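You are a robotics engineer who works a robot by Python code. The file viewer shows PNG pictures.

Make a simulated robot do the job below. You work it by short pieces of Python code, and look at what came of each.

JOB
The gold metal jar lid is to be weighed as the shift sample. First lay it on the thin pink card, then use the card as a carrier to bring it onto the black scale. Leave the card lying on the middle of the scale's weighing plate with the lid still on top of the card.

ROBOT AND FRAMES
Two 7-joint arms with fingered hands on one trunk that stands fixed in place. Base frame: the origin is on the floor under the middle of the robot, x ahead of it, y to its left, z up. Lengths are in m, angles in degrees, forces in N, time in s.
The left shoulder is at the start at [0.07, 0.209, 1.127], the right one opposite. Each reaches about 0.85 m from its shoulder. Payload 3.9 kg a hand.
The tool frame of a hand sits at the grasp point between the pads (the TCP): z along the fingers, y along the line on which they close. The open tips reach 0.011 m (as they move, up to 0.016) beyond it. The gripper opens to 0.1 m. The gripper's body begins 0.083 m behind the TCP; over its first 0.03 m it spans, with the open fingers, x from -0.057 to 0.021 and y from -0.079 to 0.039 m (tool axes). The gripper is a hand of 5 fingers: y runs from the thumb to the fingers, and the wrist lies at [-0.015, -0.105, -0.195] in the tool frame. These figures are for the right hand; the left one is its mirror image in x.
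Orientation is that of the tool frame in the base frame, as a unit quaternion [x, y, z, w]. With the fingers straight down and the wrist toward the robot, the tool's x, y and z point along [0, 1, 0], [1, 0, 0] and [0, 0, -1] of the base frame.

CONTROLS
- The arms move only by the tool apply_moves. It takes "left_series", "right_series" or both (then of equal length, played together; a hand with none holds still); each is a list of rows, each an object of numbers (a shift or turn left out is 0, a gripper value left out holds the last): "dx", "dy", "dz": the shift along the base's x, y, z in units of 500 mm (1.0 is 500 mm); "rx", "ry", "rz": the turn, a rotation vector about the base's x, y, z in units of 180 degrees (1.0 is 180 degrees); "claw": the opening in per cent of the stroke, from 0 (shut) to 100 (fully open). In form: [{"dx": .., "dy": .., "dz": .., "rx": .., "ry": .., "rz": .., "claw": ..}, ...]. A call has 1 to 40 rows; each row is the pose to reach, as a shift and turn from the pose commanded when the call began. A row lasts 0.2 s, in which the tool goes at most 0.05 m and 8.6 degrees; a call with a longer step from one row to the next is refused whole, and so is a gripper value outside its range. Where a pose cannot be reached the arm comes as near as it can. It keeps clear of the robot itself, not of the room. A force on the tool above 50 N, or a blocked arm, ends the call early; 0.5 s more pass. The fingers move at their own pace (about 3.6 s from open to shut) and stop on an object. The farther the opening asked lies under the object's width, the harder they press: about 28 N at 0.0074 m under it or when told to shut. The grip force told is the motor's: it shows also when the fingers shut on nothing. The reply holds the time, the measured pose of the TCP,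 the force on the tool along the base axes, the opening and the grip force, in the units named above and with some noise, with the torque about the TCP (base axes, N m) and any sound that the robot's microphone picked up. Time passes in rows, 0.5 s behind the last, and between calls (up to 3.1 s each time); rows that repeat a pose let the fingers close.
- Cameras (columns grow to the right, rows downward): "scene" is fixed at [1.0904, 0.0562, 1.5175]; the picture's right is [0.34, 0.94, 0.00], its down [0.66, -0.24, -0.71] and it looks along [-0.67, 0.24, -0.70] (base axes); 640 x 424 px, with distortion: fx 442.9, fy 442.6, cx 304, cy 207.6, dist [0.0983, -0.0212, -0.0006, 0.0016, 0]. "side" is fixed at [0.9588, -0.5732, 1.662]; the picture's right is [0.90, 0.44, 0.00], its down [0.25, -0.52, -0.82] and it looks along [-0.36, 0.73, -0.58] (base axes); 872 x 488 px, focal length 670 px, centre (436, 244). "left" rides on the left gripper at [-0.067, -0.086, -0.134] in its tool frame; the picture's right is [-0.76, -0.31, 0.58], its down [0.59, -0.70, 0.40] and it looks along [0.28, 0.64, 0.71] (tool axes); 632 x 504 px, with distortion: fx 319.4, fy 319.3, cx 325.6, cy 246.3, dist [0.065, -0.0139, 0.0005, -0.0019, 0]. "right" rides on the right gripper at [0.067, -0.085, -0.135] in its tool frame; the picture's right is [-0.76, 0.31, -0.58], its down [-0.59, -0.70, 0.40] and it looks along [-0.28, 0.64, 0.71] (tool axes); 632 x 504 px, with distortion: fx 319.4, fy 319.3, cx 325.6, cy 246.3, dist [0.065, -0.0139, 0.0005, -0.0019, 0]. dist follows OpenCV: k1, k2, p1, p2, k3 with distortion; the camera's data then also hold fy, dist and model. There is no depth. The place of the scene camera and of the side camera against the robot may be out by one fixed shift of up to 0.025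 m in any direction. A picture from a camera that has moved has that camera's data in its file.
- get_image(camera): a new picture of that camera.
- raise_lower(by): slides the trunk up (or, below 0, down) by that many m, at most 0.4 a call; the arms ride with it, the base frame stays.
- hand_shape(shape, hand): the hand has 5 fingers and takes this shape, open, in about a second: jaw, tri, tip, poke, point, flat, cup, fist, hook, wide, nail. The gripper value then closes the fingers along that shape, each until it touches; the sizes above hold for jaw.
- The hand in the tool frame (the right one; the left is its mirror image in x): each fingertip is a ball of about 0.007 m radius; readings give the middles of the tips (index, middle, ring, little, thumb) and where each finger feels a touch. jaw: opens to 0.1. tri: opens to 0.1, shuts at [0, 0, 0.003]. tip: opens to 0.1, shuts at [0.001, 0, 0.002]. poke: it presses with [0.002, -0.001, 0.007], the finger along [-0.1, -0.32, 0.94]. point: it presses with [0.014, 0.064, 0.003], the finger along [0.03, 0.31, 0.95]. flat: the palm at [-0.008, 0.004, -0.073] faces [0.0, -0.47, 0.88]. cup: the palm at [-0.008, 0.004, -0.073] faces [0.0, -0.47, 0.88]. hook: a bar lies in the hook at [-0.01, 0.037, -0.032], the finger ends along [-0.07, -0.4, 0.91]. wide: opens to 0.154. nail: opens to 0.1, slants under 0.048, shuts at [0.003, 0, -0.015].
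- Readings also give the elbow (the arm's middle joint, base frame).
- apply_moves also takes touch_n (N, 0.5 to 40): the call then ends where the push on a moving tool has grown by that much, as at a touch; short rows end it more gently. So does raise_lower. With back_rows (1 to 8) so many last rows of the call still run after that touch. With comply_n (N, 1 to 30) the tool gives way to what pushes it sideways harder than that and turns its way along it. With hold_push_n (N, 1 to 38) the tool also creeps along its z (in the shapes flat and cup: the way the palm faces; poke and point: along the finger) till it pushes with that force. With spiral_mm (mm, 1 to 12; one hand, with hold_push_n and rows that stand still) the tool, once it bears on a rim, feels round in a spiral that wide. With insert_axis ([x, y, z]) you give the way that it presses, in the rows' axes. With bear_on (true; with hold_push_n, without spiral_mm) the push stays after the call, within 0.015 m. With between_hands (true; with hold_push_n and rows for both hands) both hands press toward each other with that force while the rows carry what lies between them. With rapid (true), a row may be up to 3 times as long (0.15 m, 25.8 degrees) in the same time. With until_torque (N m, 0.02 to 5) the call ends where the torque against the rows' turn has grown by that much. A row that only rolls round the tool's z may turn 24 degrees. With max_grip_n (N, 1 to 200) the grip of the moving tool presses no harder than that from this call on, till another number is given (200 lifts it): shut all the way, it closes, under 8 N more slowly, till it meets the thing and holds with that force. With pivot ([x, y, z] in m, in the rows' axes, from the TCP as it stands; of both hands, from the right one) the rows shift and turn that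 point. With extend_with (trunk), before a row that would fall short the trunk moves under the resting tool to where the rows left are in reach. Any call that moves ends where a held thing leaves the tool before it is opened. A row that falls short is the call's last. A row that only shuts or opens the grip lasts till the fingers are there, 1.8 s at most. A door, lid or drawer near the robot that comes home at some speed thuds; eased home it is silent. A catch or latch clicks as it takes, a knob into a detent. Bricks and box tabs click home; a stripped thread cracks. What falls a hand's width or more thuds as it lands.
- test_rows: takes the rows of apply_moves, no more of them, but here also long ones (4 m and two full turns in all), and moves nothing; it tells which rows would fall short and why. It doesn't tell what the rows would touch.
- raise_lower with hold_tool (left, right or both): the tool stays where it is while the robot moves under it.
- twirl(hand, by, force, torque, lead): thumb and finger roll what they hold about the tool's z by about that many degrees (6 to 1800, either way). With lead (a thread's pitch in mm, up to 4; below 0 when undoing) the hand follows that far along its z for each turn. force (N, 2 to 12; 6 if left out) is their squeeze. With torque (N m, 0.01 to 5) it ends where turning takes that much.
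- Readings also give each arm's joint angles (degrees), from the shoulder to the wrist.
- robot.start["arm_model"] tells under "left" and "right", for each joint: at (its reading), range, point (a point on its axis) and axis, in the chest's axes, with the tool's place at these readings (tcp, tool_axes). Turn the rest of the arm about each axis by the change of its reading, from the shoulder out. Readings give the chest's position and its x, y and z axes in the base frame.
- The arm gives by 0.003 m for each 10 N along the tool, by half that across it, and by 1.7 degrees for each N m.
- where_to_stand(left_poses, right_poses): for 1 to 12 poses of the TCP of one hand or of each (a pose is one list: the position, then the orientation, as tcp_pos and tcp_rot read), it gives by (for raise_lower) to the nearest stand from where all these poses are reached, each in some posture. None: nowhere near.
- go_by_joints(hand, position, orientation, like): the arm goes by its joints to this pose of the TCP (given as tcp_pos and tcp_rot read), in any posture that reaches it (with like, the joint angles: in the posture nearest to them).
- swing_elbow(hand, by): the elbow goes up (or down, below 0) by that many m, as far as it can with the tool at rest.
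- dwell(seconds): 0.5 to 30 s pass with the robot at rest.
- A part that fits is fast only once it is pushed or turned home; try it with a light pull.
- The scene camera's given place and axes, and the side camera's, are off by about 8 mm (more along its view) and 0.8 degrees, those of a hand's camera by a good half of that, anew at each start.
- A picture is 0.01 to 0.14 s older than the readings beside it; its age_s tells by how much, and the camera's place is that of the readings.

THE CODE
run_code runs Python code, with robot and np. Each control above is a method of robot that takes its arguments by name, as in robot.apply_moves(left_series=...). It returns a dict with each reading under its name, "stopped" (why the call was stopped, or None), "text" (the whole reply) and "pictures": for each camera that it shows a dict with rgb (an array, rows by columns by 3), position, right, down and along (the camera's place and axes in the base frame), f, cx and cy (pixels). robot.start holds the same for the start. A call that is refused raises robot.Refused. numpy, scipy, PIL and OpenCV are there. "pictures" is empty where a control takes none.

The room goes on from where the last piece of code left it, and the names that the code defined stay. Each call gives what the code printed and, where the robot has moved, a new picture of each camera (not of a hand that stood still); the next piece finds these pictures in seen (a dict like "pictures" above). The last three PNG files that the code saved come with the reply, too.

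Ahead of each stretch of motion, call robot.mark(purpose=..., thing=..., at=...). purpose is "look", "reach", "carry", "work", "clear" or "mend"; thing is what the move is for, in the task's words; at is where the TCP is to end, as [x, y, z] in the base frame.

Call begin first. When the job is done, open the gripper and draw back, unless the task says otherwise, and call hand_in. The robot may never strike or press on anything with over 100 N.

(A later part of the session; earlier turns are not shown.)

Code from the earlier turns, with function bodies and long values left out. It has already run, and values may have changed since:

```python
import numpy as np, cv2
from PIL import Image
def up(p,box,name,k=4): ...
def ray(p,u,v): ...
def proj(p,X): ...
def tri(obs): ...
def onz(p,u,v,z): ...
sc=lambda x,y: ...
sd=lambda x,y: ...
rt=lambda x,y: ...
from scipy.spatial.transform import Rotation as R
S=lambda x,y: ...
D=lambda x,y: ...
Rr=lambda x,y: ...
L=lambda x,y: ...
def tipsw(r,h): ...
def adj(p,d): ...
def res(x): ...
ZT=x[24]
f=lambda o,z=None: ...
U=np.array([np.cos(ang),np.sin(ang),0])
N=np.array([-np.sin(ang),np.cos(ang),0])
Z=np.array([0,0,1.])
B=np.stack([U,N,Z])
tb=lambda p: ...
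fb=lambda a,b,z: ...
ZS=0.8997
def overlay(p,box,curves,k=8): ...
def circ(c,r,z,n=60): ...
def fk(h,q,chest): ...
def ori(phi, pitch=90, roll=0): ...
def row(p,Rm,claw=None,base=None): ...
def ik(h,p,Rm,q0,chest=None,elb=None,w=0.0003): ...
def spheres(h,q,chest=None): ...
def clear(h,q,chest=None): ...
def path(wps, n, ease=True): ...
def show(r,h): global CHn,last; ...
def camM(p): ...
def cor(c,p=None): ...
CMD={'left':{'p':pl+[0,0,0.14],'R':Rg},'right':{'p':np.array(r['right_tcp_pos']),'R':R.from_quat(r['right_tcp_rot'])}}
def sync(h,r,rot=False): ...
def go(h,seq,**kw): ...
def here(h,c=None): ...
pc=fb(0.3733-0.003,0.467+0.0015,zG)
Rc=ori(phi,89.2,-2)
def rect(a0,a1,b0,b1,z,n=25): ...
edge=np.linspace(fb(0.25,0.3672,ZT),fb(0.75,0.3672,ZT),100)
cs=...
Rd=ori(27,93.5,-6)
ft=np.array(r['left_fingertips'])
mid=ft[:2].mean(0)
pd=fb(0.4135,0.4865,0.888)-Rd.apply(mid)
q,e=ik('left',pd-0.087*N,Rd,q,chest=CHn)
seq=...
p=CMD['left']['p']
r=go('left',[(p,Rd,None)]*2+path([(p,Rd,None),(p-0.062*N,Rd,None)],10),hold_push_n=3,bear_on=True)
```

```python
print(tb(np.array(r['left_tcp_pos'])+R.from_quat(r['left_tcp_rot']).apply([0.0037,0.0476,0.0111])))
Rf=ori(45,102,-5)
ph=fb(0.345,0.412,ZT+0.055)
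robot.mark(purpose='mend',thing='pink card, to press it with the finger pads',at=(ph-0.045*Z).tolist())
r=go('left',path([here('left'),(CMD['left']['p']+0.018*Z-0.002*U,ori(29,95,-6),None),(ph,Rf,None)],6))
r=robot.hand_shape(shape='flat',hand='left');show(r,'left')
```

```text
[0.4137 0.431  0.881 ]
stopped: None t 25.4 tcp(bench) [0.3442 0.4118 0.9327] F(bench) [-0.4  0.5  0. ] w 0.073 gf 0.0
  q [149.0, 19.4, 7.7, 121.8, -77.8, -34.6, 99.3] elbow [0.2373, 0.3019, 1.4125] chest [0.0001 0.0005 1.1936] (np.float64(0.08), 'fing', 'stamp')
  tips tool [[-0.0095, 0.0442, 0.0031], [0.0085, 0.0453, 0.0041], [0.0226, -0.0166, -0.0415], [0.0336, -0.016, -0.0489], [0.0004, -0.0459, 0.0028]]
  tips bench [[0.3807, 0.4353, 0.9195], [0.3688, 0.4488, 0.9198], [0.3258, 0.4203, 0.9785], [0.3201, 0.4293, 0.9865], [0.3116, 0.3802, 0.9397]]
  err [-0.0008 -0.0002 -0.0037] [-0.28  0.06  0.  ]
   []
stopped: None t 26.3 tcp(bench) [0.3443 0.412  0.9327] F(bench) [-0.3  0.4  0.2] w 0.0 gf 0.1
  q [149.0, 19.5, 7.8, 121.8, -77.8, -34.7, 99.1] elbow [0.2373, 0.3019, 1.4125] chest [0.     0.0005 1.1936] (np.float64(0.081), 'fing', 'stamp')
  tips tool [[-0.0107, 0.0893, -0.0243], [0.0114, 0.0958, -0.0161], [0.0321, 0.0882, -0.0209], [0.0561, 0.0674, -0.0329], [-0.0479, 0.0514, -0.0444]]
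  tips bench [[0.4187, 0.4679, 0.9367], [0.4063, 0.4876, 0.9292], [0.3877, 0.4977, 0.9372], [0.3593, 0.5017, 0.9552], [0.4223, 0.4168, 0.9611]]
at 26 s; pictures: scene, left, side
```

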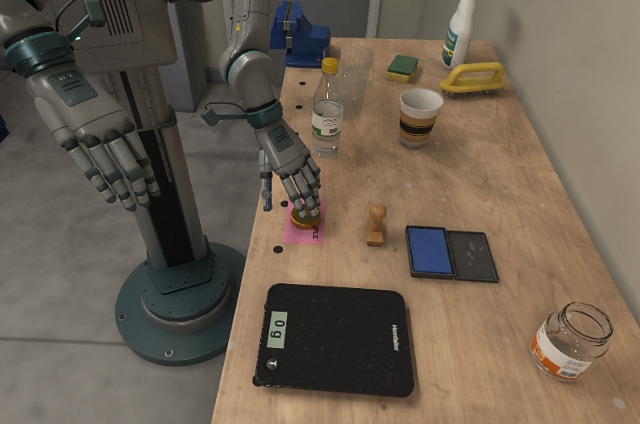

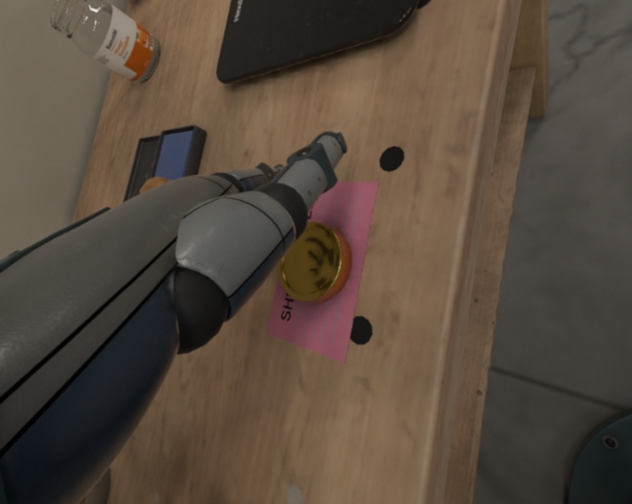

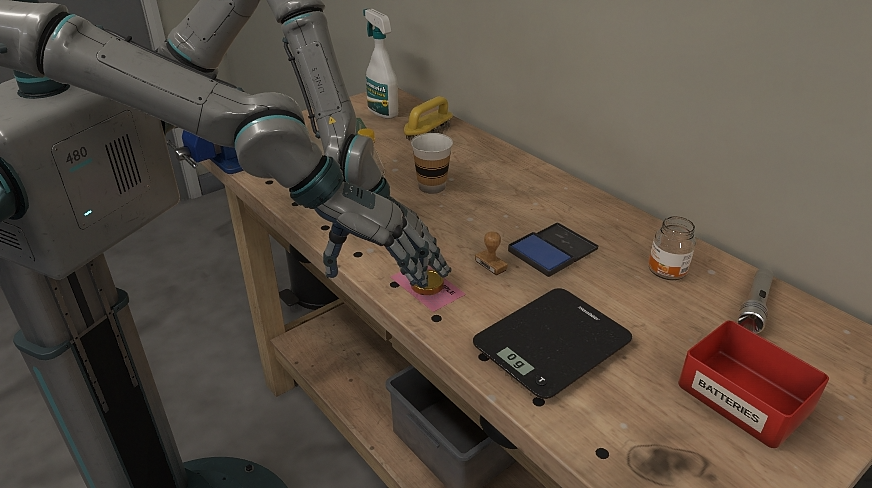

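```python
ft=np.array(r['left_fingertips'])
Rf=ori(45,96,-14)
pf=fb(0.423,0.483,0.888)-Rf.apply(ft[1])
print(tb(pf+Rf.apply(ft)))
LC=fb(0.370,0.4688,ZT)
def lidgap(pts,rad,LC):
    d=np.linalg.norm((pts-LC)[:,:2],axis=1)-0.0295;h=pts[:,2]-LC[2]-0.0135
    return (np.hypot(np.maximum(d,0),np.maximum(h,0))-rad).min()
mcp=np.array([[-0.018,0.019,-0.076],[0.004,0.022,-0.074],[0.026,0.019,-0.076],[0.048,0.012,-0.08]])
gaps=[lidgap(pf+Rf.apply(np.linspace(ft[i],mcp[i],30)),0.009,LC) for i in range(4)];print(gaps)
q,e=ik('left',pf,Rf,np.array(r['left_joint angles']),chest=CHn);print(q,clear('left',q,CHn))
if min(gaps)>0.002:
    robot.mark(purpose='work',thing='pink card, slid to overhang the bench edge',at=(pf-0.087*N).tolist())
    r=go('left',path([here('left'),(pf+0.008*Z,Rf,None)],5))
    r=go('left',[(pf+dz*Z,Rf,None) for dz in np.arange(0.0065,-0.005,-0.0014)],touch_n=2)
    CMD['left']['R']=Rf
    p=CMD['left']['p']
    r=go('left',[(p,Rf,None)]*2+path([(p,Rf,None),(p-0.012*N,Rf,None)],4),hold_push_n=3,bear_on=True)
    CMD['left']['R']=Rf
```

```text
[[0.4352 0.4621 0.8913]
 [0.423  0.483  0.888 ]
 [0.405  0.4918 0.8984]
 [0.3772 0.4928 0.9179]
 [0.4383 0.4072 0.9057]]
[np.float64(0.02403756119288125), np.float64(0.008494567171813327), np.float64(0.002279063580498508), np.float64(0.013993520875065302)]
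[136.3848   8.1539  11.0448 117.59   -92.1009 -41.2838 122.2184] (np.float64(0.075), 'fing', 'stamp')
stopped: None t 27.8 tcp(bench) [0.3595 0.4067 0.8852] F(bench) [-0.6  0.3 -0.3] w 0.0 gf 0.0
  q [138.4, 4.0, 9.4, 118.1, -89.7, -37.5, 121.1] elbow [0.2825, 0.224, 1.3886] chest [-0.0001  0.0003  1.1936] (np.float64(0.077), 'fing', 'stamp')
  tips tool [[-0.0109, 0.0928, -0.0261], [0.0111, 0.1019, -0.0223], [0.0329, 0.0923, -0.0261], [0.054, 0.0735, -0.0383], [-0.0397, 0.056, -0.0451]]
  tips bench [[0.4382, 0.462, 0.898], [0.4289, 0.4842, 0.8988], [0.4085, 0.4923, 0.9088], [0.3842, 0.4926, 0.9276], [0.4364, 0.4139, 0.9132]]
  err [ 0.0002 -0.0025 -0.0025] [0.15 0.12 0.23]
   []
stopped: None t 30.1 tcp(bench) [0.3599 0.4096 0.8742] F(bench) [ 0.5 -0.2  1.9] w 0.0 gf 0.0
  q [135.9, 4.4, 9.3, 117.1, -92.8, -38.0, 124.0] elbow [0.2911, 0.2253, 1.3798] chest [-0.0001  0.0004  1.1935] (np.float64(0.074), 'fing', 'stamp')
  tips tool [[-0.0109, 0.0928, -0.0261], [0.0119, 0.1033, -0.0236], [0.0329, 0.0923, -0.0261], [0.054, 0.0735, -0.0383], [-0.0397, 0.056, -0.0451]]
  tips bench [[0.4386, 0.4647, 0.8874], [0.4301, 0.4884, 0.8895], [0.4089, 0.4951, 0.8981], [0.3845, 0.4954, 0.9168], [0.4366, 0.4166, 0.9025]]
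  err [ 0.0005  0.0004 -0.0008] [ 0.21 -0.13  0.12]
   ['left_touch: [[-0.0118, 0.092, -0.0212], -, -, -, -]']
stopped: None t 31.8 tcp(bench) [0.3584 0.3966 0.8704] F(bench) [-0.6  0.9  3.7] w 0.0933 gf 0.1
  q [135.9, 2.8, 10.5, 118.1, -92.7, -38.9, 126.8] elbow [0.2907, 0.2171, 1.3802] chest [-0.0004  0.0005  1.1935] (np.float64(0.087), 'fing', 'stamp')
  tips tool [[-0.0121, 0.0919, -0.0271], [0.011, 0.1021, -0.0229], [0.0329, 0.0923, -0.0261], [0.054, 0.0735, -0.0383], [-0.0397, 0.056, -0.0451]]
  tips bench [[0.4374, 0.4502, 0.885], [0.428, 0.4741, 0.8855], [0.4072, 0.4821, 0.8948], [0.3827, 0.4823, 0.9134], [0.4351, 0.4037, 0.8991]]
  err [-0.0009 -0.0006 -0.0046] [ 0.4  -0.41  0.24]
   ['left_touch: [[-0.0128, 0.0927, -0.0213], [0.0105, 0.1022, -0.0175], -, -, -]']
at 32 s; pictures: scene, left, side
```

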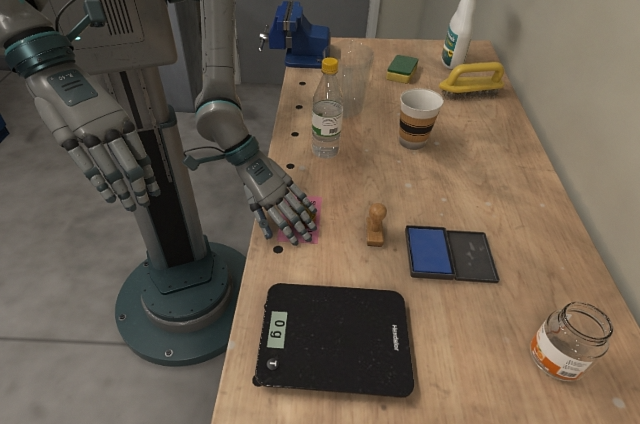

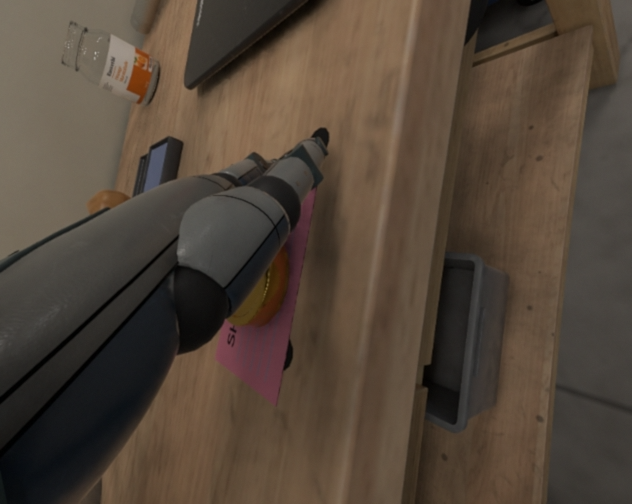

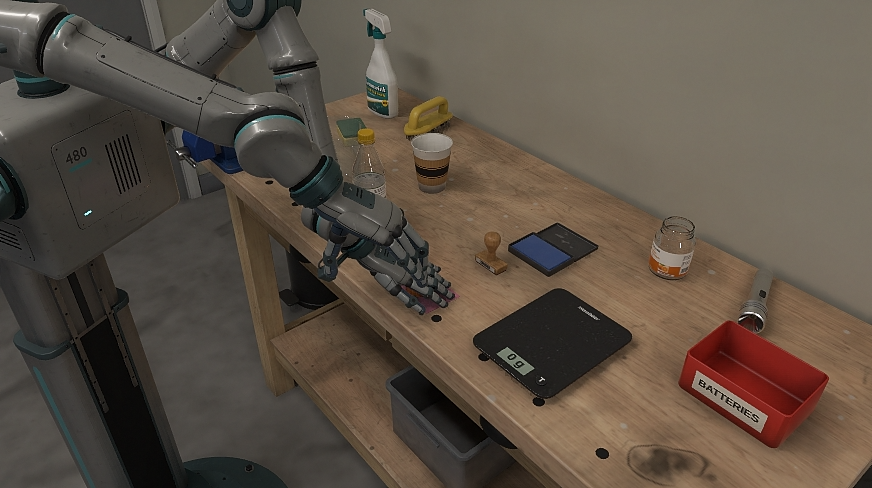

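```python
def ortho(p,a0,a1,b0,b1,z,res=0.00025,marks=()):
    aa,bb=np.meshgrid(np.arange(a0,a1,res),np.arange(b1,b0,-res))
    X=np.stack([aa.ravel(),bb.ravel(),np.full(aa.size,z)],1)@B
    uv=proj(p,X).astype(np.float32).reshape(*aa.shape,2)
    im=cv2.remap(p['rgb'],uv[...,0],uv[...,1],cv2.INTER_CUBIC)
    im=np.clip(im*1.25,0,255).astype(np.uint8)
    for a in np.arange(np.ceil(a0*100)/100,a1,0.01):
        for b in np.arange(np.ceil(b0*100)/100,b1,0.01):cv2.circle(im,(int((a-a0)/res),int((b1-b)/res)),1,(0,255,255),-1)
        if round(a*100)%2==0:cv2.putText(im,'%.2f'%a,(int((a-a0)/res)-14,12),0,0.4,(255,255,0))
    for b in np.arange(np.ceil(b0*50)/50,b1,0.02):cv2.putText(im,'%.2f'%b,(0,int((b1-b)/res)+4),0,0.4,(255,255,0))
    return im
Image.fromarray(np.hstack([ortho(cor('left'),0.28,0.47,0.35,0.53,ZT),ortho(cor('scene'),0.28,0.47,0.35,0.53,ZT)])).save('a.png')
```

```text
at 32 s; pictures: a.png
```

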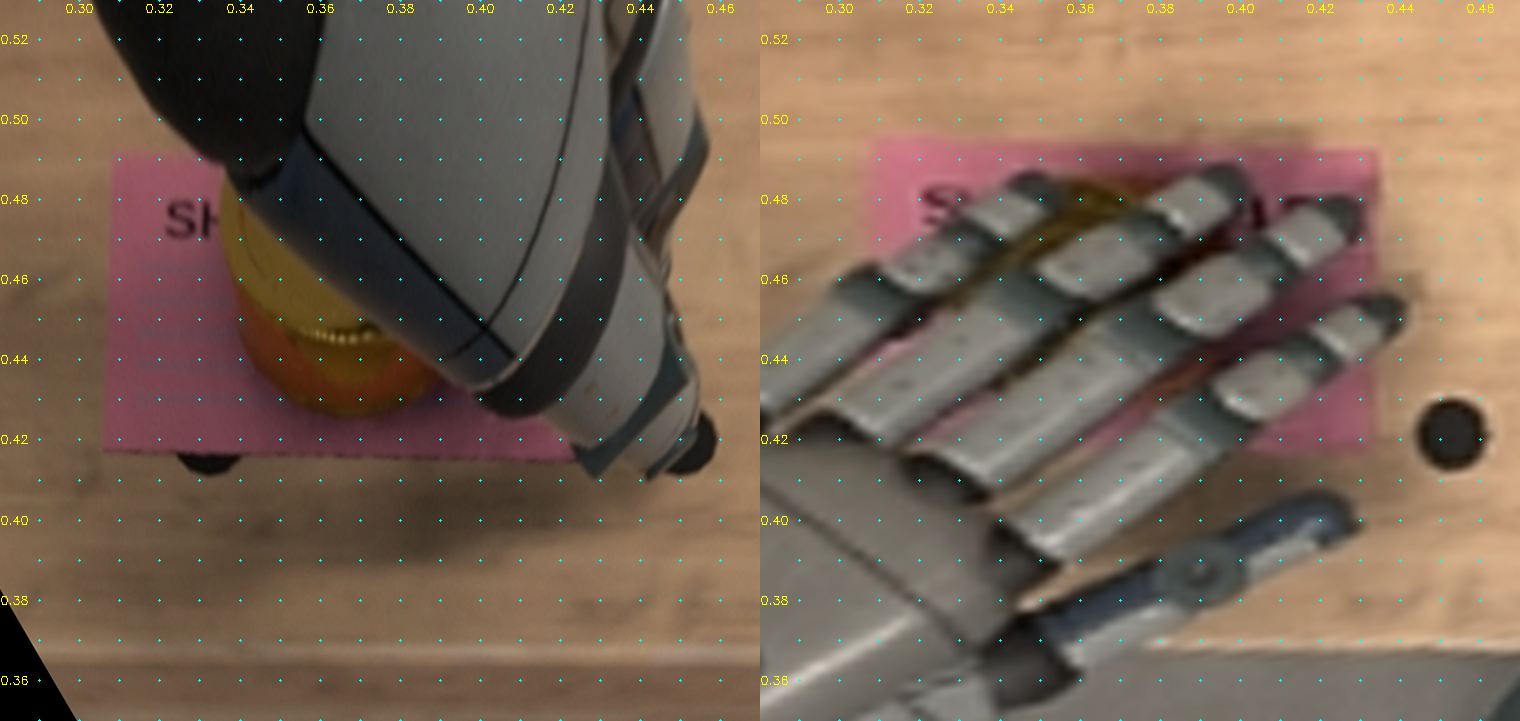

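```python
p=CMD['left']['p'];tm=np.array(r['left_fingertips'][1]);pv=p+Rf.apply(tm)
Rf2=ori(45,101,-11)
seq=[]
for t in np.arange(1,12)/11:
    k=0.25*t+0.75*(0.5-0.5*np.cos(np.pi*t));kk=min(1,t*1.8)
    Rk=ori(45,96+5*kk,-14+3*kk)
    seq.append((pv-0.066*k*N-Rk.apply(tm),Rk,None))
r=go('left',seq,hold_push_n=2.5,bear_on=True);CMD['left']['R']=Rf2
def pic(c):return cor(c,robot.get_image(camera=c)['pictures'][c])
Image.fromarray(np.hstack([ortho(pic('left'),0.28,0.47,0.31,0.47,ZT),ortho(pic('scene'),0.28,0.47,0.31,0.47,ZT)])).save('a.png')
```

```text
stopped: None t 34.5 tcp(bench) [0.3628 0.3306 0.8837] F(bench) [-0.4 -0.5  1.3] w 0.0001 gf 0.1
  q [138.9, 1.0, 17.6, 119.5, -78.2, -38.9, 119.4] elbow [0.2811, 0.2023, 1.3918] chest [-0.0001  0.0005  1.1935] (np.float64(0.152), 'fing', 'stamp')
  tips tool [[-0.0124, 0.0934, -0.0283], [0.0102, 0.101, -0.0212], [0.0329, 0.0923, -0.0261], [0.054, 0.0735, -0.0383], [-0.0397, 0.056, -0.0451]]
  tips bench [[0.4433, 0.3866, 0.8909], [0.4316, 0.4081, 0.8868], [0.4116, 0.4184, 0.8974], [0.3877, 0.4204, 0.9167], [0.4402, 0.341, 0.9091]]
  err [0.004  0.0014 0.0039] [-0.04 -0.07  0.16]
   ['left_touch: [-, [0.0083, 0.1016, -0.0151], -, -, -]']
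at 35 s; pictures: scene, left, side, a.png
```

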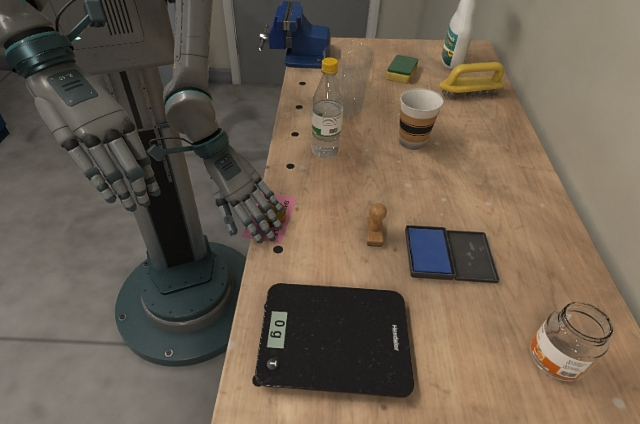

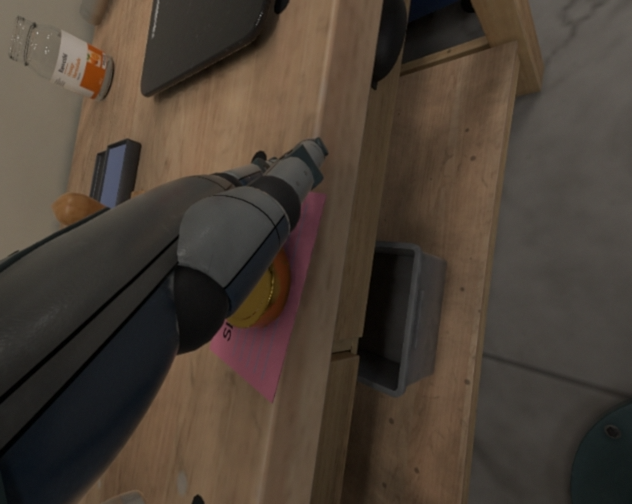

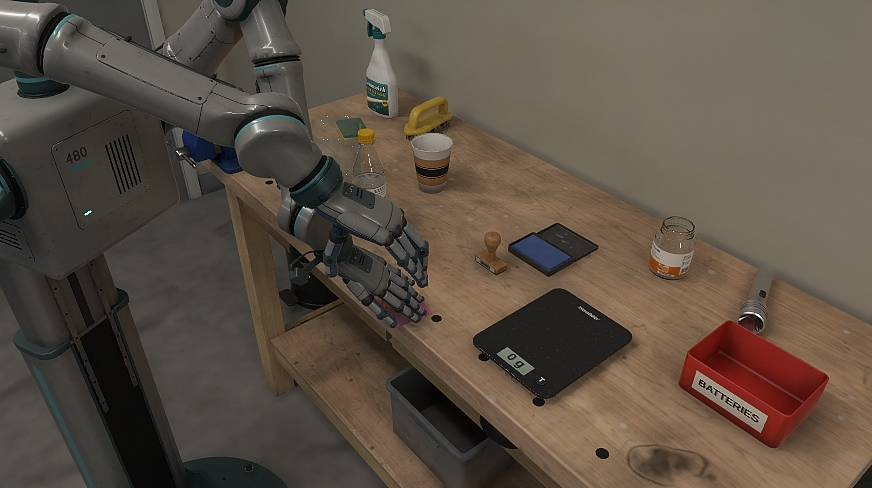

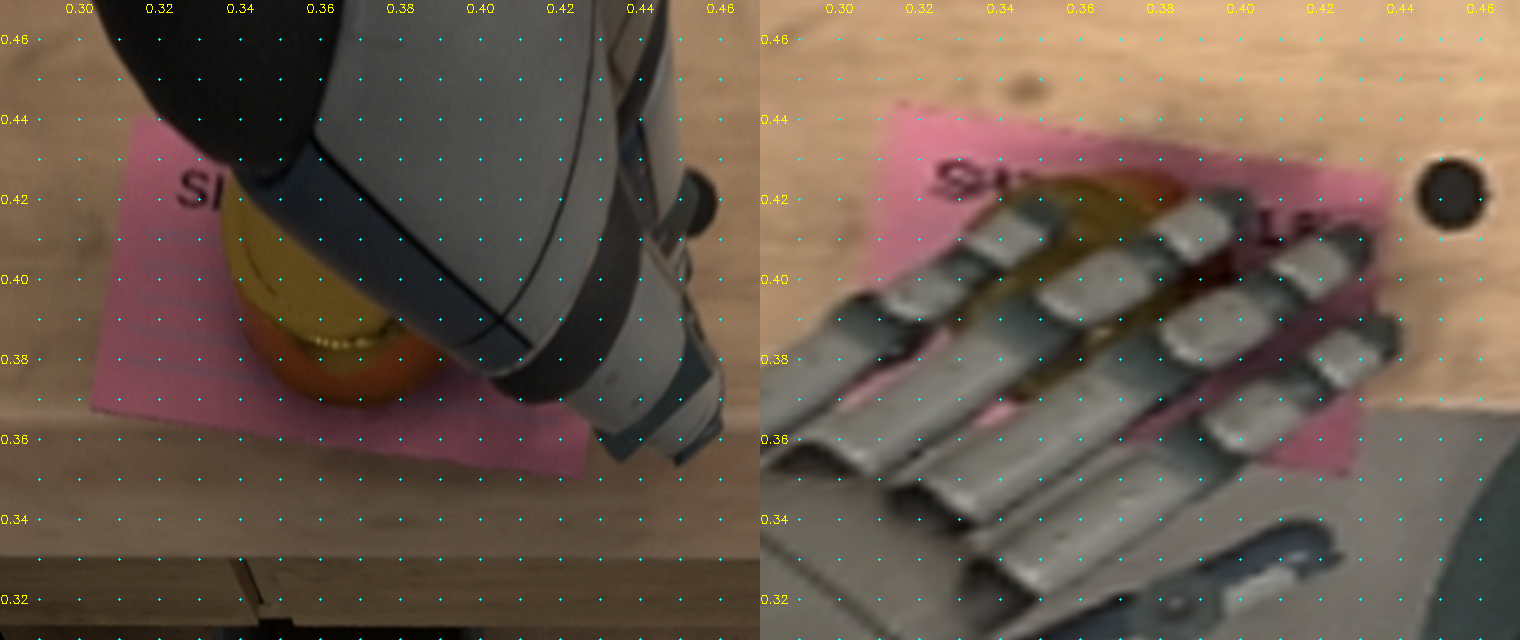

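```python
p=CMD['left']['p']
r=go('left',path([(p,Rf2,None),(p-0.014*N,Rf2,None)],4),hold_push_n=2.5,bear_on=True);CMD['left']['R']=Rf2
Image.fromarray(np.hstack([ortho(pic('left'),0.28,0.47,0.31,0.47,ZT),ortho(pic('scene'),0.28,0.47,0.31,0.47,ZT)])).save('a.png')
sync('right',r,rot=True)
def armgap(ql,qr,ch):
    a=spheres('left',ql,ch);b=spheres('right',qr,ch)
    d=np.linalg.norm(np.array([x[1] for x in a])[:,None]-np.array([x[1] for x in b])[None],axis=2)-np.array([x[2] for x in a])[:,None]-np.array([x[2] for x in b])[None]
    i,j=np.unravel_index(d.argmin(),d.shape);return round(d[i,j],3),a[i][0],b[j][0]
Rh=ori(25,101,-13);phv=fb(0.535,0.465,1.01)-Rh.apply(tm)
Rp=ori(72,0);ppre=fb(0.385,0.295,ZT+0.002)
wL=[here('left'),(CMD['left']['p']+0.05*Z+0.003*N,Rf2,None),(phv,Rh,None)]
ql=np.array(r['left_joint angles']);qr=np.array(r['right_joint angles'])
for p,r_,c in path(wL,8):
    ql,e=ik('left',p,r_,ql,chest=CHn);print(tb(p),ql.round(0),round(e,4),clear('left',ql,CHn),armgap(ql,qr,CHn))
for dz in(0.05,0.1,0.15,0.19):
    ch=CHn-dz*Z;ql,e=ik('left',phv,Rh,ql,chest=ch);print(dz,ql.round(0),tb(fk('left',ql,ch)[2][3]),clear('left',ql,ch),armgap(ql,qr,ch))
for p,r_,c in path([(CMD['right']['p']-0.19*Z,CMD['right']['R'],None),(ppre,Rp,None),(fb(0.40,0.35,ZT),Rp,None),(fb(0.5,0.37,ZT+.05),Rp,None),(fb(0.635,0.403,ZT+.045),Rp,None),(fb(0.635,0.403,ZT+.02),ori(72,25),None)],16):
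    qr,e=ik('right',p,r_,qr,chest=ch);print(tb(p),qr.round(0),round(e,4),fk('right',qr,ch)[2][3],armgap(ql,qr,ch))
```

```text
stopped: None t 35.8 tcp(bench) [0.3614 0.3156 0.8831] F(bench) [0.2 0.6 0.3] w 0.0001 gf 0.0
  q [139.1, -0.9, 19.1, 120.1, -77.2, -39.3, 121.2] elbow [0.2811, 0.196, 1.3948] chest [-0.0001  0.0005  1.1935] (np.float64(0.166), 'fing', 'stamp')
  tips tool [[-0.0124, 0.0934, -0.0283], [0.0109, 0.1029, -0.0222], [0.0329, 0.0923, -0.0261], [0.054, 0.0735, -0.0383], [-0.0397, 0.056, -0.0451]]
  tips bench [[0.4419, 0.3716, 0.8903], [0.4312, 0.395, 0.8869], [0.4102, 0.4034, 0.8968], [0.3863, 0.4055, 0.9161], [0.4388, 0.326, 0.9085]]
  err [-0.0014 -0.001  -0.0006] [-0.04 -0.07  0.16]
   ['left_touch: [-, [0.01, 0.1026, -0.0156], -, -, -]']
[0.3614 0.3158 0.8963] [141.   1.  20. 121. -75. -41. 118.] 0.0 (np.float64(0.167), 'fing', 'stamp') (np.float64(0.099), 'fore', 'cam')
[0.3614 0.3171 0.9194] [144.   3.  21. 122. -70. -43. 114.] 0.0 (np.float64(0.168), 'fing', 'stamp') (np.float64(0.094), 'fore', 'cam')
[0.3623 0.3207 0.9425] [148.   7.  22. 122. -68. -45. 109.] 0.0 (np.float64(0.17), 'fing', 'stamp') (np.float64(0.088), 'fore', 'cam')
[0.3716 0.3333 0.9651] [149.  11.  22. 121. -67. -47. 100.] 0.0 (np.float64(0.168), 'fing', 'stamp') (np.float64(0.079), 'fore', 'cam')
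[0.3899 0.3552 0.9844] [149.  16.  22. 117. -66. -49.  89.] 0.0 (np.float64(0.16), 'fing', 'stamp') (np.float64(0.069), 'fore', 'cam')
[0.4119 0.3807 0.9971] [147.  20.  23. 111. -65. -51.  79.] 0.0 (np.float64(0.149), 'fing', 'stamp') (np.float64(0.071), 'fore', 'cam')
[0.4312 0.4028 1.0032] [144.  23.  24. 106. -64. -52.  71.] 0.0 (np.float64(0.141), 'fing', 'stamp') (np.float64(0.081), 'fore', 'cam')
[0.4422 0.4156 1.0051] [142.  24.  25. 102. -63. -52.  66.] 0.0 (np.float64(0.138), 'fing', 'stamp') (np.float64(0.089), 'cam', 'thumb')
0.05 [147.  26.  27. 101. -56. -59.  62.] [0.086  0.3918 1.3502] (np.float64(0.138), 'fing', 'stamp') (np.float64(0.062), 'cam', 'cam')
0.1 [150.  27.  30.  98. -49. -66.  59.] [0.0709 0.3889 1.3096] (np.float64(0.138), 'fing', 'stamp') (np.float64(0.034), 'cam', 'cam')
0.15 [153.  27.  32.  94. -42. -73.  56.] [0.0611 0.3836 1.2675] (np.float64(0.137), 'fore', 'bottle') (np.float64(0.032), 'cam', 'cam')
0.19 [155.  26.  34.  89. -37. -79.  54.] [0.0571 0.3777 1.2331] (np.float64(0.119), 'fore', 'bottle') (np.float64(0.051), 'cam', 'cam')
[0.5291 0.2435 0.9351] [158.  -1.  22.  98.   5. -23.  -3.] 0.0 [ 0.204  -0.1914  1.2597] (np.float64(0.067), 'cam', 'cam')
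[0.5029 0.244  0.9285] [161.   2.  24. 109.   1.  -9.  -7.] 0.0 [ 0.1878 -0.2064  1.2681] (np.float64(0.096), 'cam', 'wrist')
[0.4725 0.2456 0.9204] [163.   6.  27. 121.  -5.  11. -12.] 0.0 [ 0.1796 -0.2258  1.271 ] (np.float64(0.107), 'cam', 'palm')
[0.4422 0.249  0.9113] [161.   9.  28. 131. -16.  36. -18.] 0.0 [ 0.189  -0.2382  1.2658] (np.float64(0.115), 'cam', 'palm')
[0.4164 0.2551 0.9022] [154.   7.  29. 137. -32.  66. -26.] 0.0 [ 0.2216 -0.229   1.2494] (np.float64(0.104), 'thumb', 'fing')
[0.3978 0.2648 0.894 ] [141.   2.  27. 135. -51.  98. -40.] 0.0 [ 0.2719 -0.2025  1.211 ] (np.float64(0.098), 'thumb', 'fing')
[0.3876 0.2788 0.8875] [124.   2.  27. 126. -78. 123. -60.] 0.0 [ 0.3247 -0.2031  1.1412] (np.float64(0.097), 'thumb', 'fing')
[0.3855 0.3001 0.883 ] [ 108.    4.   31.  112. -101.  132.  -73.] 0.0 [ 0.3525 -0.2135  1.0667] (np.float64(0.091), 'thumb', 'fing')
[0.414  0.3565 0.8875] [107.  -2.  33.  99. -88. 123. -61.] 0.0 [ 0.3522 -0.1806  1.0621] (np.float64(0.052), 'thumb', 'fing')
[0.482  0.3668 0.9279] [111.  -0.  31.  92. -80. 112. -44.] 0.0 [ 0.3474 -0.191   1.0848] (np.float64(0.046), 'fing', 'fing')
[0.5555 0.3831 0.9308] [106.  -2.  29.  74. -77. 102. -29.] 0.0 [ 0.3533 -0.1854  1.0585] (np.float64(0.057), 'fing', 'fing')
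[0.622  0.3997 0.9283] [ 96.  -5.  27.  49. -75.  91. -12.] 0.0 [ 0.3569 -0.1694  1.0066] (np.float64(0.101), 'fing', 'fing')
[0.635  0.403  0.9245] [ 97.  -5.  26.  47. -74.  84.  -7.] 0.0 [ 0.3571 -0.1711  1.0101] (np.float64(0.111), 'fing', 'fing')
[0.635  0.403  0.9159] [104.  -3.  25.  56. -71.  75.  -4.] 0.0 [ 0.3553 -0.1809  1.0446] (np.float64(0.112), 'fing', 'fing')
[0.635  0.403  0.9073] [107.  -3.  24.  60. -69.  67.   0.] 0.0 [ 0.3521 -0.1833  1.0635] (np.float64(0.115), 'fing', 'fing')
[0.635  0.403  0.9014] [109.  -3.  23.  62. -69.  62.   3.] 0.0 [ 0.3498 -0.1831  1.0734] (np.float64(0.116), 'fing', 'palm')
at 36 s; pictures: scene, left, side, a.png
```

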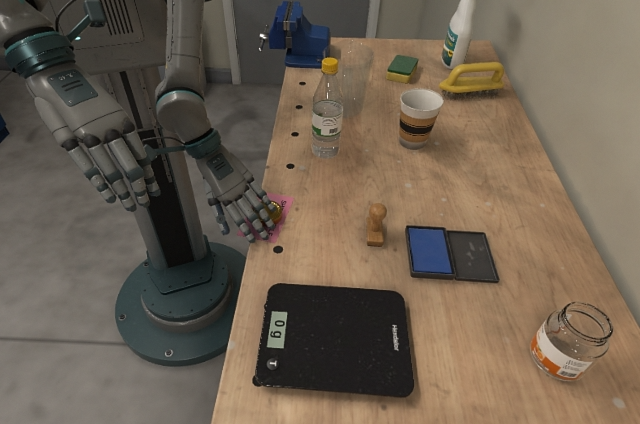

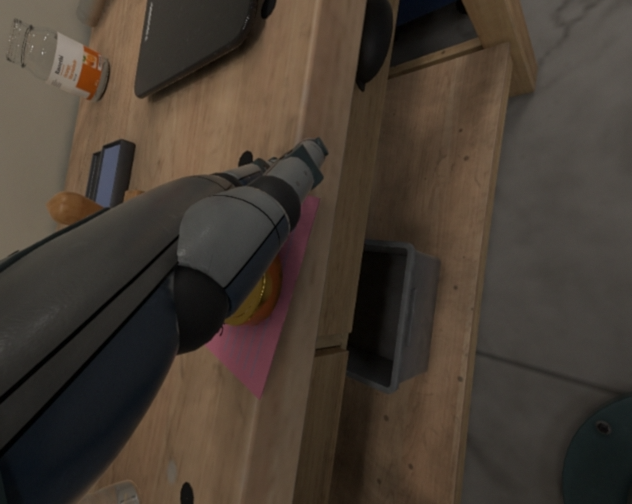

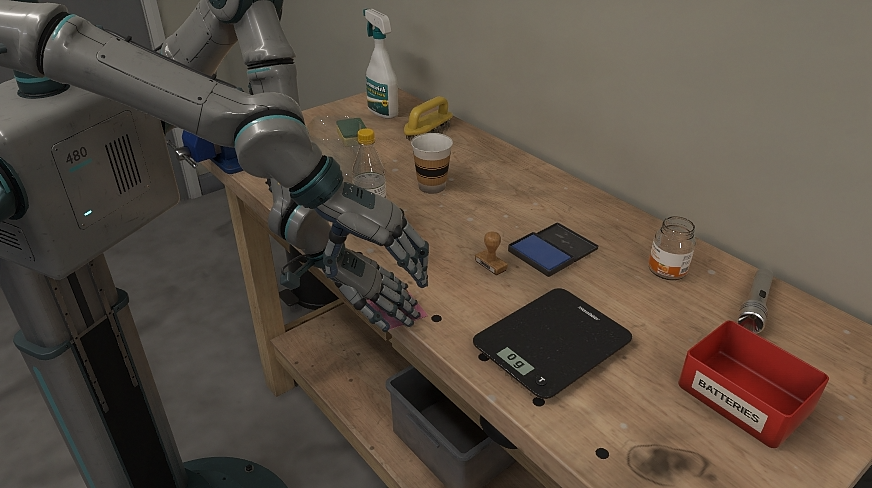

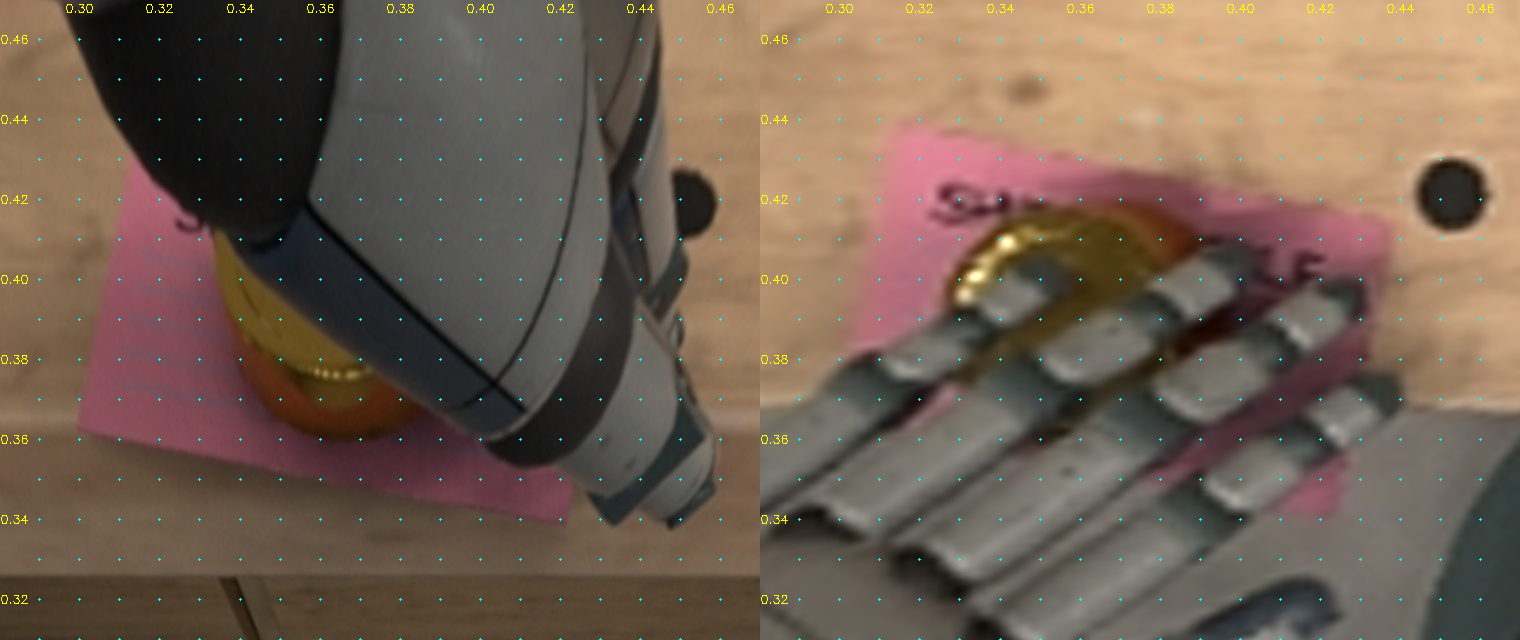

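```python
Rh=ori(40,101,-12);phv=fb(0.545,0.545,1.03)-Rh.apply(tm)
wL=[here('left'),(CMD['left']['p']+0.04*Z+0.003*N,Rf2,None),(phv,Rh,None)]
ql=np.array(r['left_joint angles']);qr=np.array(r['right_joint angles']);ok=True
for p,r_,c in path(wL,5):
    ql,e=ik('left',p,r_,ql,chest=CHn);ok&=clear('left',ql,CHn)[0]>0.04
for dz in(0.05,0.1,0.15,0.19):
    ch=CHn-dz*Z;ql,e=ik('left',phv,Rh,ql,chest=ch);print(dz,ql.round(0),clear('left',ql,ch),armgap(ql,qr,ch));ok&=armgap(ql,qr,ch)[0]>0.04
if ok:
    robot.mark(purpose='clear',thing='pink card',at=phv.tolist())
    r=go('left',path(wL,10))
    robot.mark(purpose='reach',thing='overhanging edge of the pink card',at=fb(0.401,0.351,ZT).tolist())
    r=robot.raise_lower(by=-0.19,hold_tool='left');show(r,'left');show(r,'right')
    r=robot.hand_shape(shape='tri',hand='right');show(r,'right')
    Image.fromarray(np.hstack([ortho(pic('left'),0.28,0.47,0.31,0.47,ZT),ortho(pic('scene'),0.28,0.47,0.31,0.47,ZT)])).save('a.png')
```

```text
0.05 [141.  23.  27.  85. -47. -67.  66.] (np.float64(0.11), 'fing', 'stamp') (np.float64(0.069), 'cam', 'palm')
0.1 [144.  23.  29.  81. -42. -74.  64.] (np.float64(0.11), 'fing', 'stamp') (np.float64(0.082), 'cam', 'palm')
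0.15 [146.  23.  31.  76. -36. -82.  62.] (np.float64(0.11), 'fing', 'stamp') (np.float64(0.102), 'cam', 'cam')
0.19 [147.  21.  32.  70. -32. -88.  61.] (np.float64(0.11), 'fore', 'bottle') (np.float64(0.118), 'cam', 'cam')
stopped: None t 38.3 tcp(bench) [0.4677 0.4756 1.0252] F(bench) [-0.8 -0.2 -0.3] w 0.0001 gf 0.1
  q [137.3, 22.2, 23.8, 86.9, -52.2, -60.1, 68.3] elbow [0.2759, 0.3074, 1.3723] chest [0.0002 0.0008 1.1935] (np.float64(0.11), 'fing', 'stamp')
  tips tool [[-0.0124, 0.0934, -0.0283], [0.0098, 0.103, -0.0234], [0.0329, 0.0923, -0.0261], [0.054, 0.0735, -0.0383], [-0.0397, 0.056, -0.0451]]
  tips bench [[0.5532, 0.5237, 1.0321], [0.5458, 0.5472, 1.0301], [0.5247, 0.5582, 1.0395], [0.5013, 0.5622, 1.0591], [0.5461, 0.4783, 1.0498]]
  err [-0.0007  0.0026 -0.    ] [ 0.04 -0.06 -0.03]
   []
stopped: None t 41.5 tcp(bench) [0.4678 0.474  1.0259] F(bench) [-0.5 -0.1 -0.5] w 0.0001 gf 0.0
  q [147.4, 20.9, 31.0, 70.5, -31.2, -87.0, 59.9] elbow [0.2422, 0.2965, 1.2178] chest [-0.0003  0.0002  1.0036] (np.float64(0.11), 'fing', 'stamp')
  tips tool [[-0.0124, 0.0934, -0.0283], [0.0098, 0.103, -0.0234], [0.0329, 0.0923, -0.0261], [0.054, 0.0735, -0.0383], [-0.0397, 0.056, -0.0451]]
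  tips bench [[0.5533, 0.5222, 1.033], [0.5458, 0.5456, 1.031], [0.5247, 0.5566, 1.0404], [0.5013, 0.5606, 1.06], [0.5461, 0.4767, 1.0506]]
stopped: None t 41.5 tcp(bench) [0.5469 0.2436 0.9395] F(bench) [-0.1  0.5  0.4] w 0.0998 gf 0.0
  q [154.5, -3.1, 20.8, 90.3, 6.7, -32.5, 0.4] elbow [0.217, -0.1818, 1.2486] chest [-0.0003  0.0002  1.0036] (np.float64(0.312), 'fing', 'stamp')
  tips tool [[0.0062, 0.0544, 0.0003], [-0.0104, 0.0569, 0.004], [-0.0275, 0.0563, 0.0001], [-0.0427, 0.0522, -0.0205], [-0.0008, -0.0573, 0.0026]]
  tips bench [[0.5761, 0.2899, 0.9392], [0.5906, 0.2815, 0.9355], [0.6036, 0.2703, 0.9394], [0.6129, 0.2576, 0.96], [0.5117, 0.1984, 0.9369]]
stopped: None t 42.4 tcp(bench) [0.5468 0.2436 0.9392] F(bench) [-0.7  0.5  0.6] w 0.0997 gf 0.1
  q [154.5, -3.1, 20.8, 90.4, 6.7, -32.4, 0.4] elbow [0.2182, -0.1833, 1.2497] chest [-0.0003  0.0002  1.0038] (np.float64(0.311), 'fing', 'stamp')
  tips tool [[0.0088, 0.0554, -0.0004], [-0.0089, 0.0577, 0.0043], [-0.0244, -0.0157, -0.0347], [-0.0359, -0.0139, -0.042], [-0.0008, -0.0573, 0.0026]]
  tips bench [[0.5746, 0.2924, 0.9396], [0.5898, 0.2831, 0.9349], [0.556, 0.2161, 0.9739], [0.5661, 0.2103, 0.9812], [0.5115, 0.1985, 0.9366]]
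at 42 s; pictures: scene, right, left, side, a.png
```

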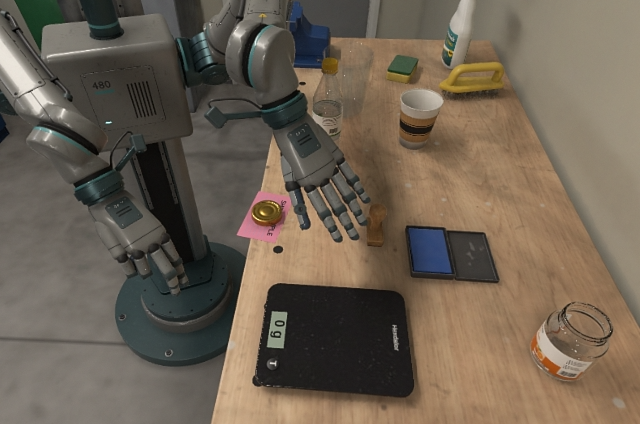

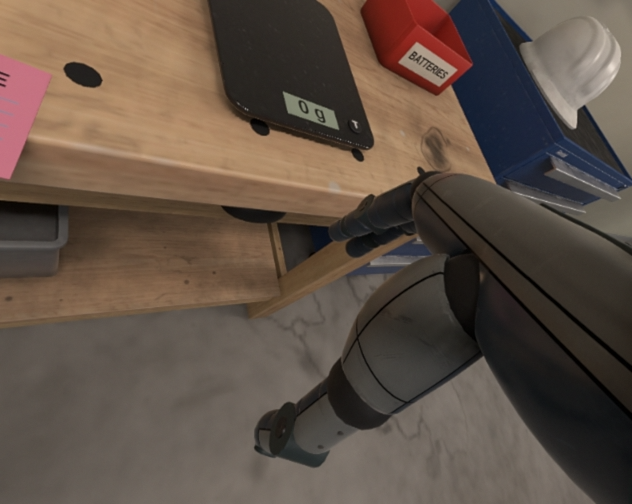

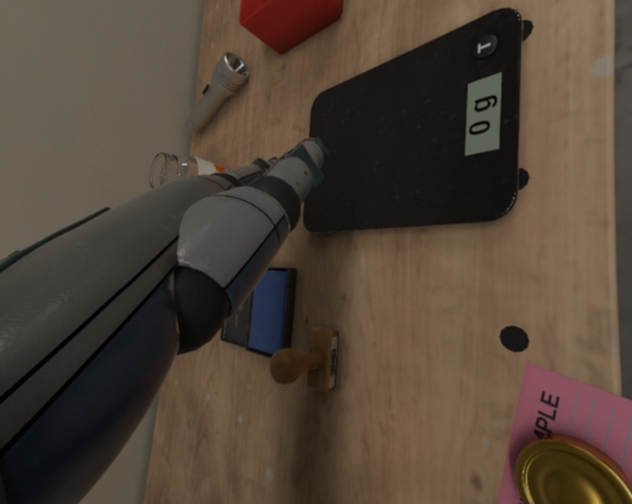

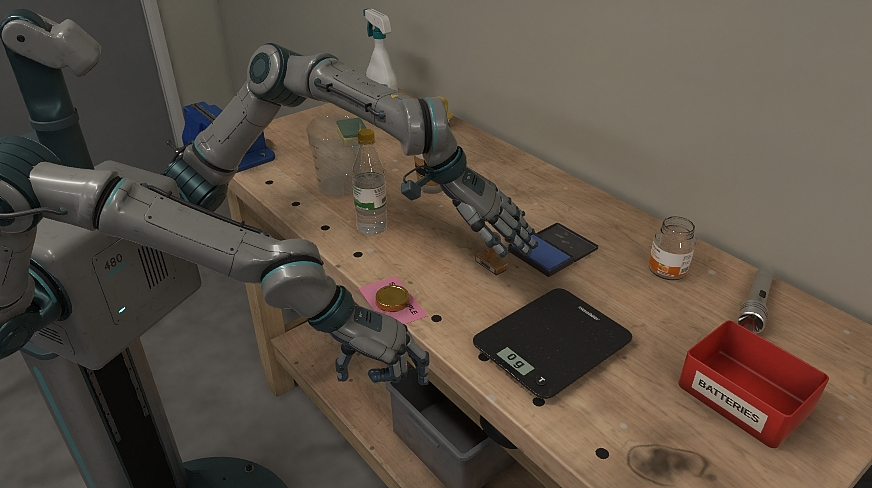

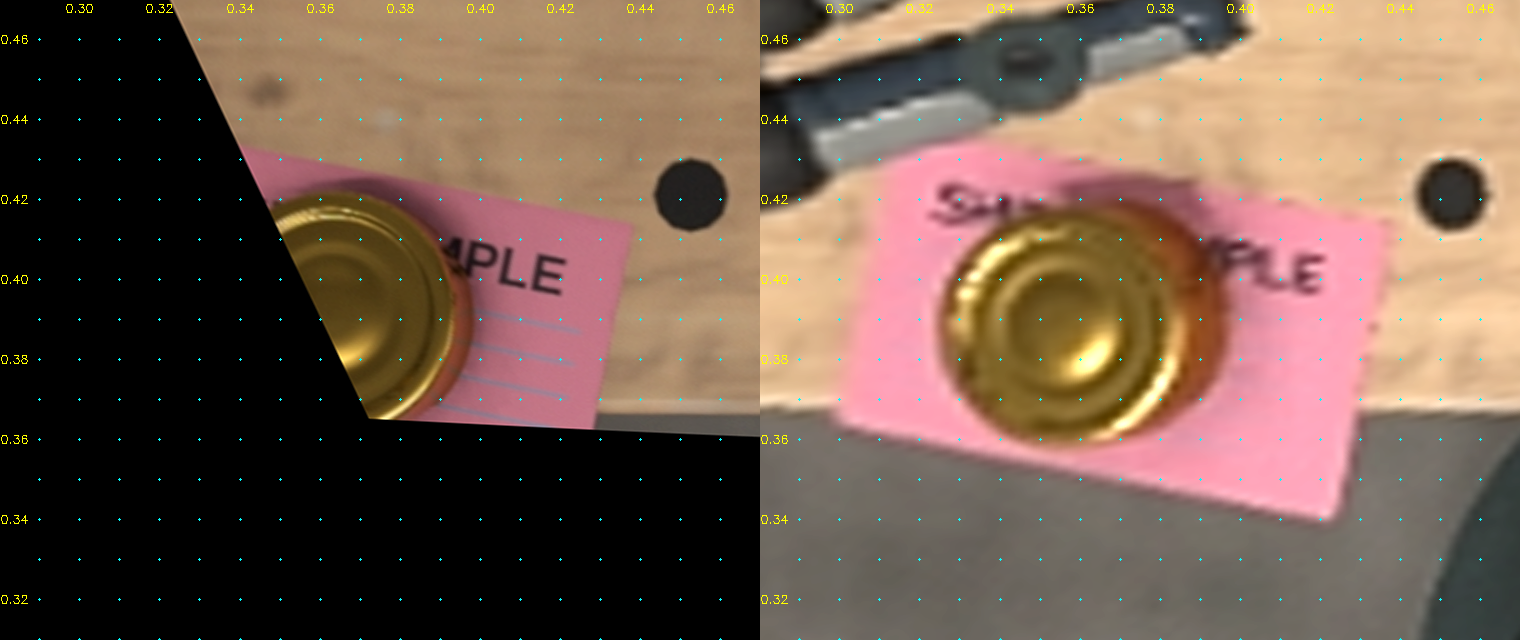

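```python
sync('right',r,rot=True)
PH=76;Rp=ori(PH,0);fw=Rp.apply([0,0,1])
ppin=fb(0.4045,0.353,ZT+0.001)-0.003*fw
ppre=ppin-0.032*fw
wR=[here('right',100),(fb(0.44,0.25,0.90),ori(68,32),45),(ppre-0.02*fw,ori(PH,4),26),(ppre,Rp,22)]
seq=path(wR,20)
t=robot.test_rows(right_series=[row(*w,base=CMD['right']) for w in seq]+[row(p,R_,base=CMD['right']) for p,R_ in [(ppin,Rp),(ppin+0.05*Z,Rp),(fb(0.63,0.402,ZT+0.05),ori(72,0)),(fb(0.63,0.402,ZT+0.03),ori(72,10))]])
print(t['text'])
if 'every row' in t['text']:
    r=go('right',seq)
    Image.fromarray(overlay(pic('scene'),(130,150,310,300),[tipsw(r,'right')],6)).save('a.png')
```

```text
every row is in reach
right fingertips at the last pose, as now bent (base frame): [[0.74, 0.123, 0.965], [0.755, 0.115, 0.966], [0.732, 0.066, 0.902], [0.736, 0.055, 0.905], [0.735, 0.105, 0.853]]
stopped: None t 46.9 tcp(bench) [0.3962 0.3201 0.8812] F(bench) [0.1 0.3 0.5] w 0.0217 gf 0.1
  q [97.5, 15.5, 42.7, 105.8, -101.3, 108.0, -59.9] elbow [0.354, -0.2642, 1.0183] chest [-0.0003  0.0002  1.0038] (np.float64(0.232), 'fing', 'stamp')
  tips tool [[0.0089, 0.0176, 0.0044], [-0.009, 0.0185, 0.0036], [-0.024, -0.0166, -0.0409], [-0.0341, -0.0143, -0.049], [0.0006, -0.0181, 0.0028]]
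  tips bench [[0.3886, 0.3266, 0.8988], [0.4058, 0.3215, 0.8997], [0.4096, 0.2746, 0.8647], [0.4175, 0.2643, 0.867], [0.3962, 0.323, 0.8631]]
  err [ 0.0001  0.0011 -0.0012] [-0.08 -0.01  0.07]
   []
at 47 s; pictures: scene, right, side, a.png
```

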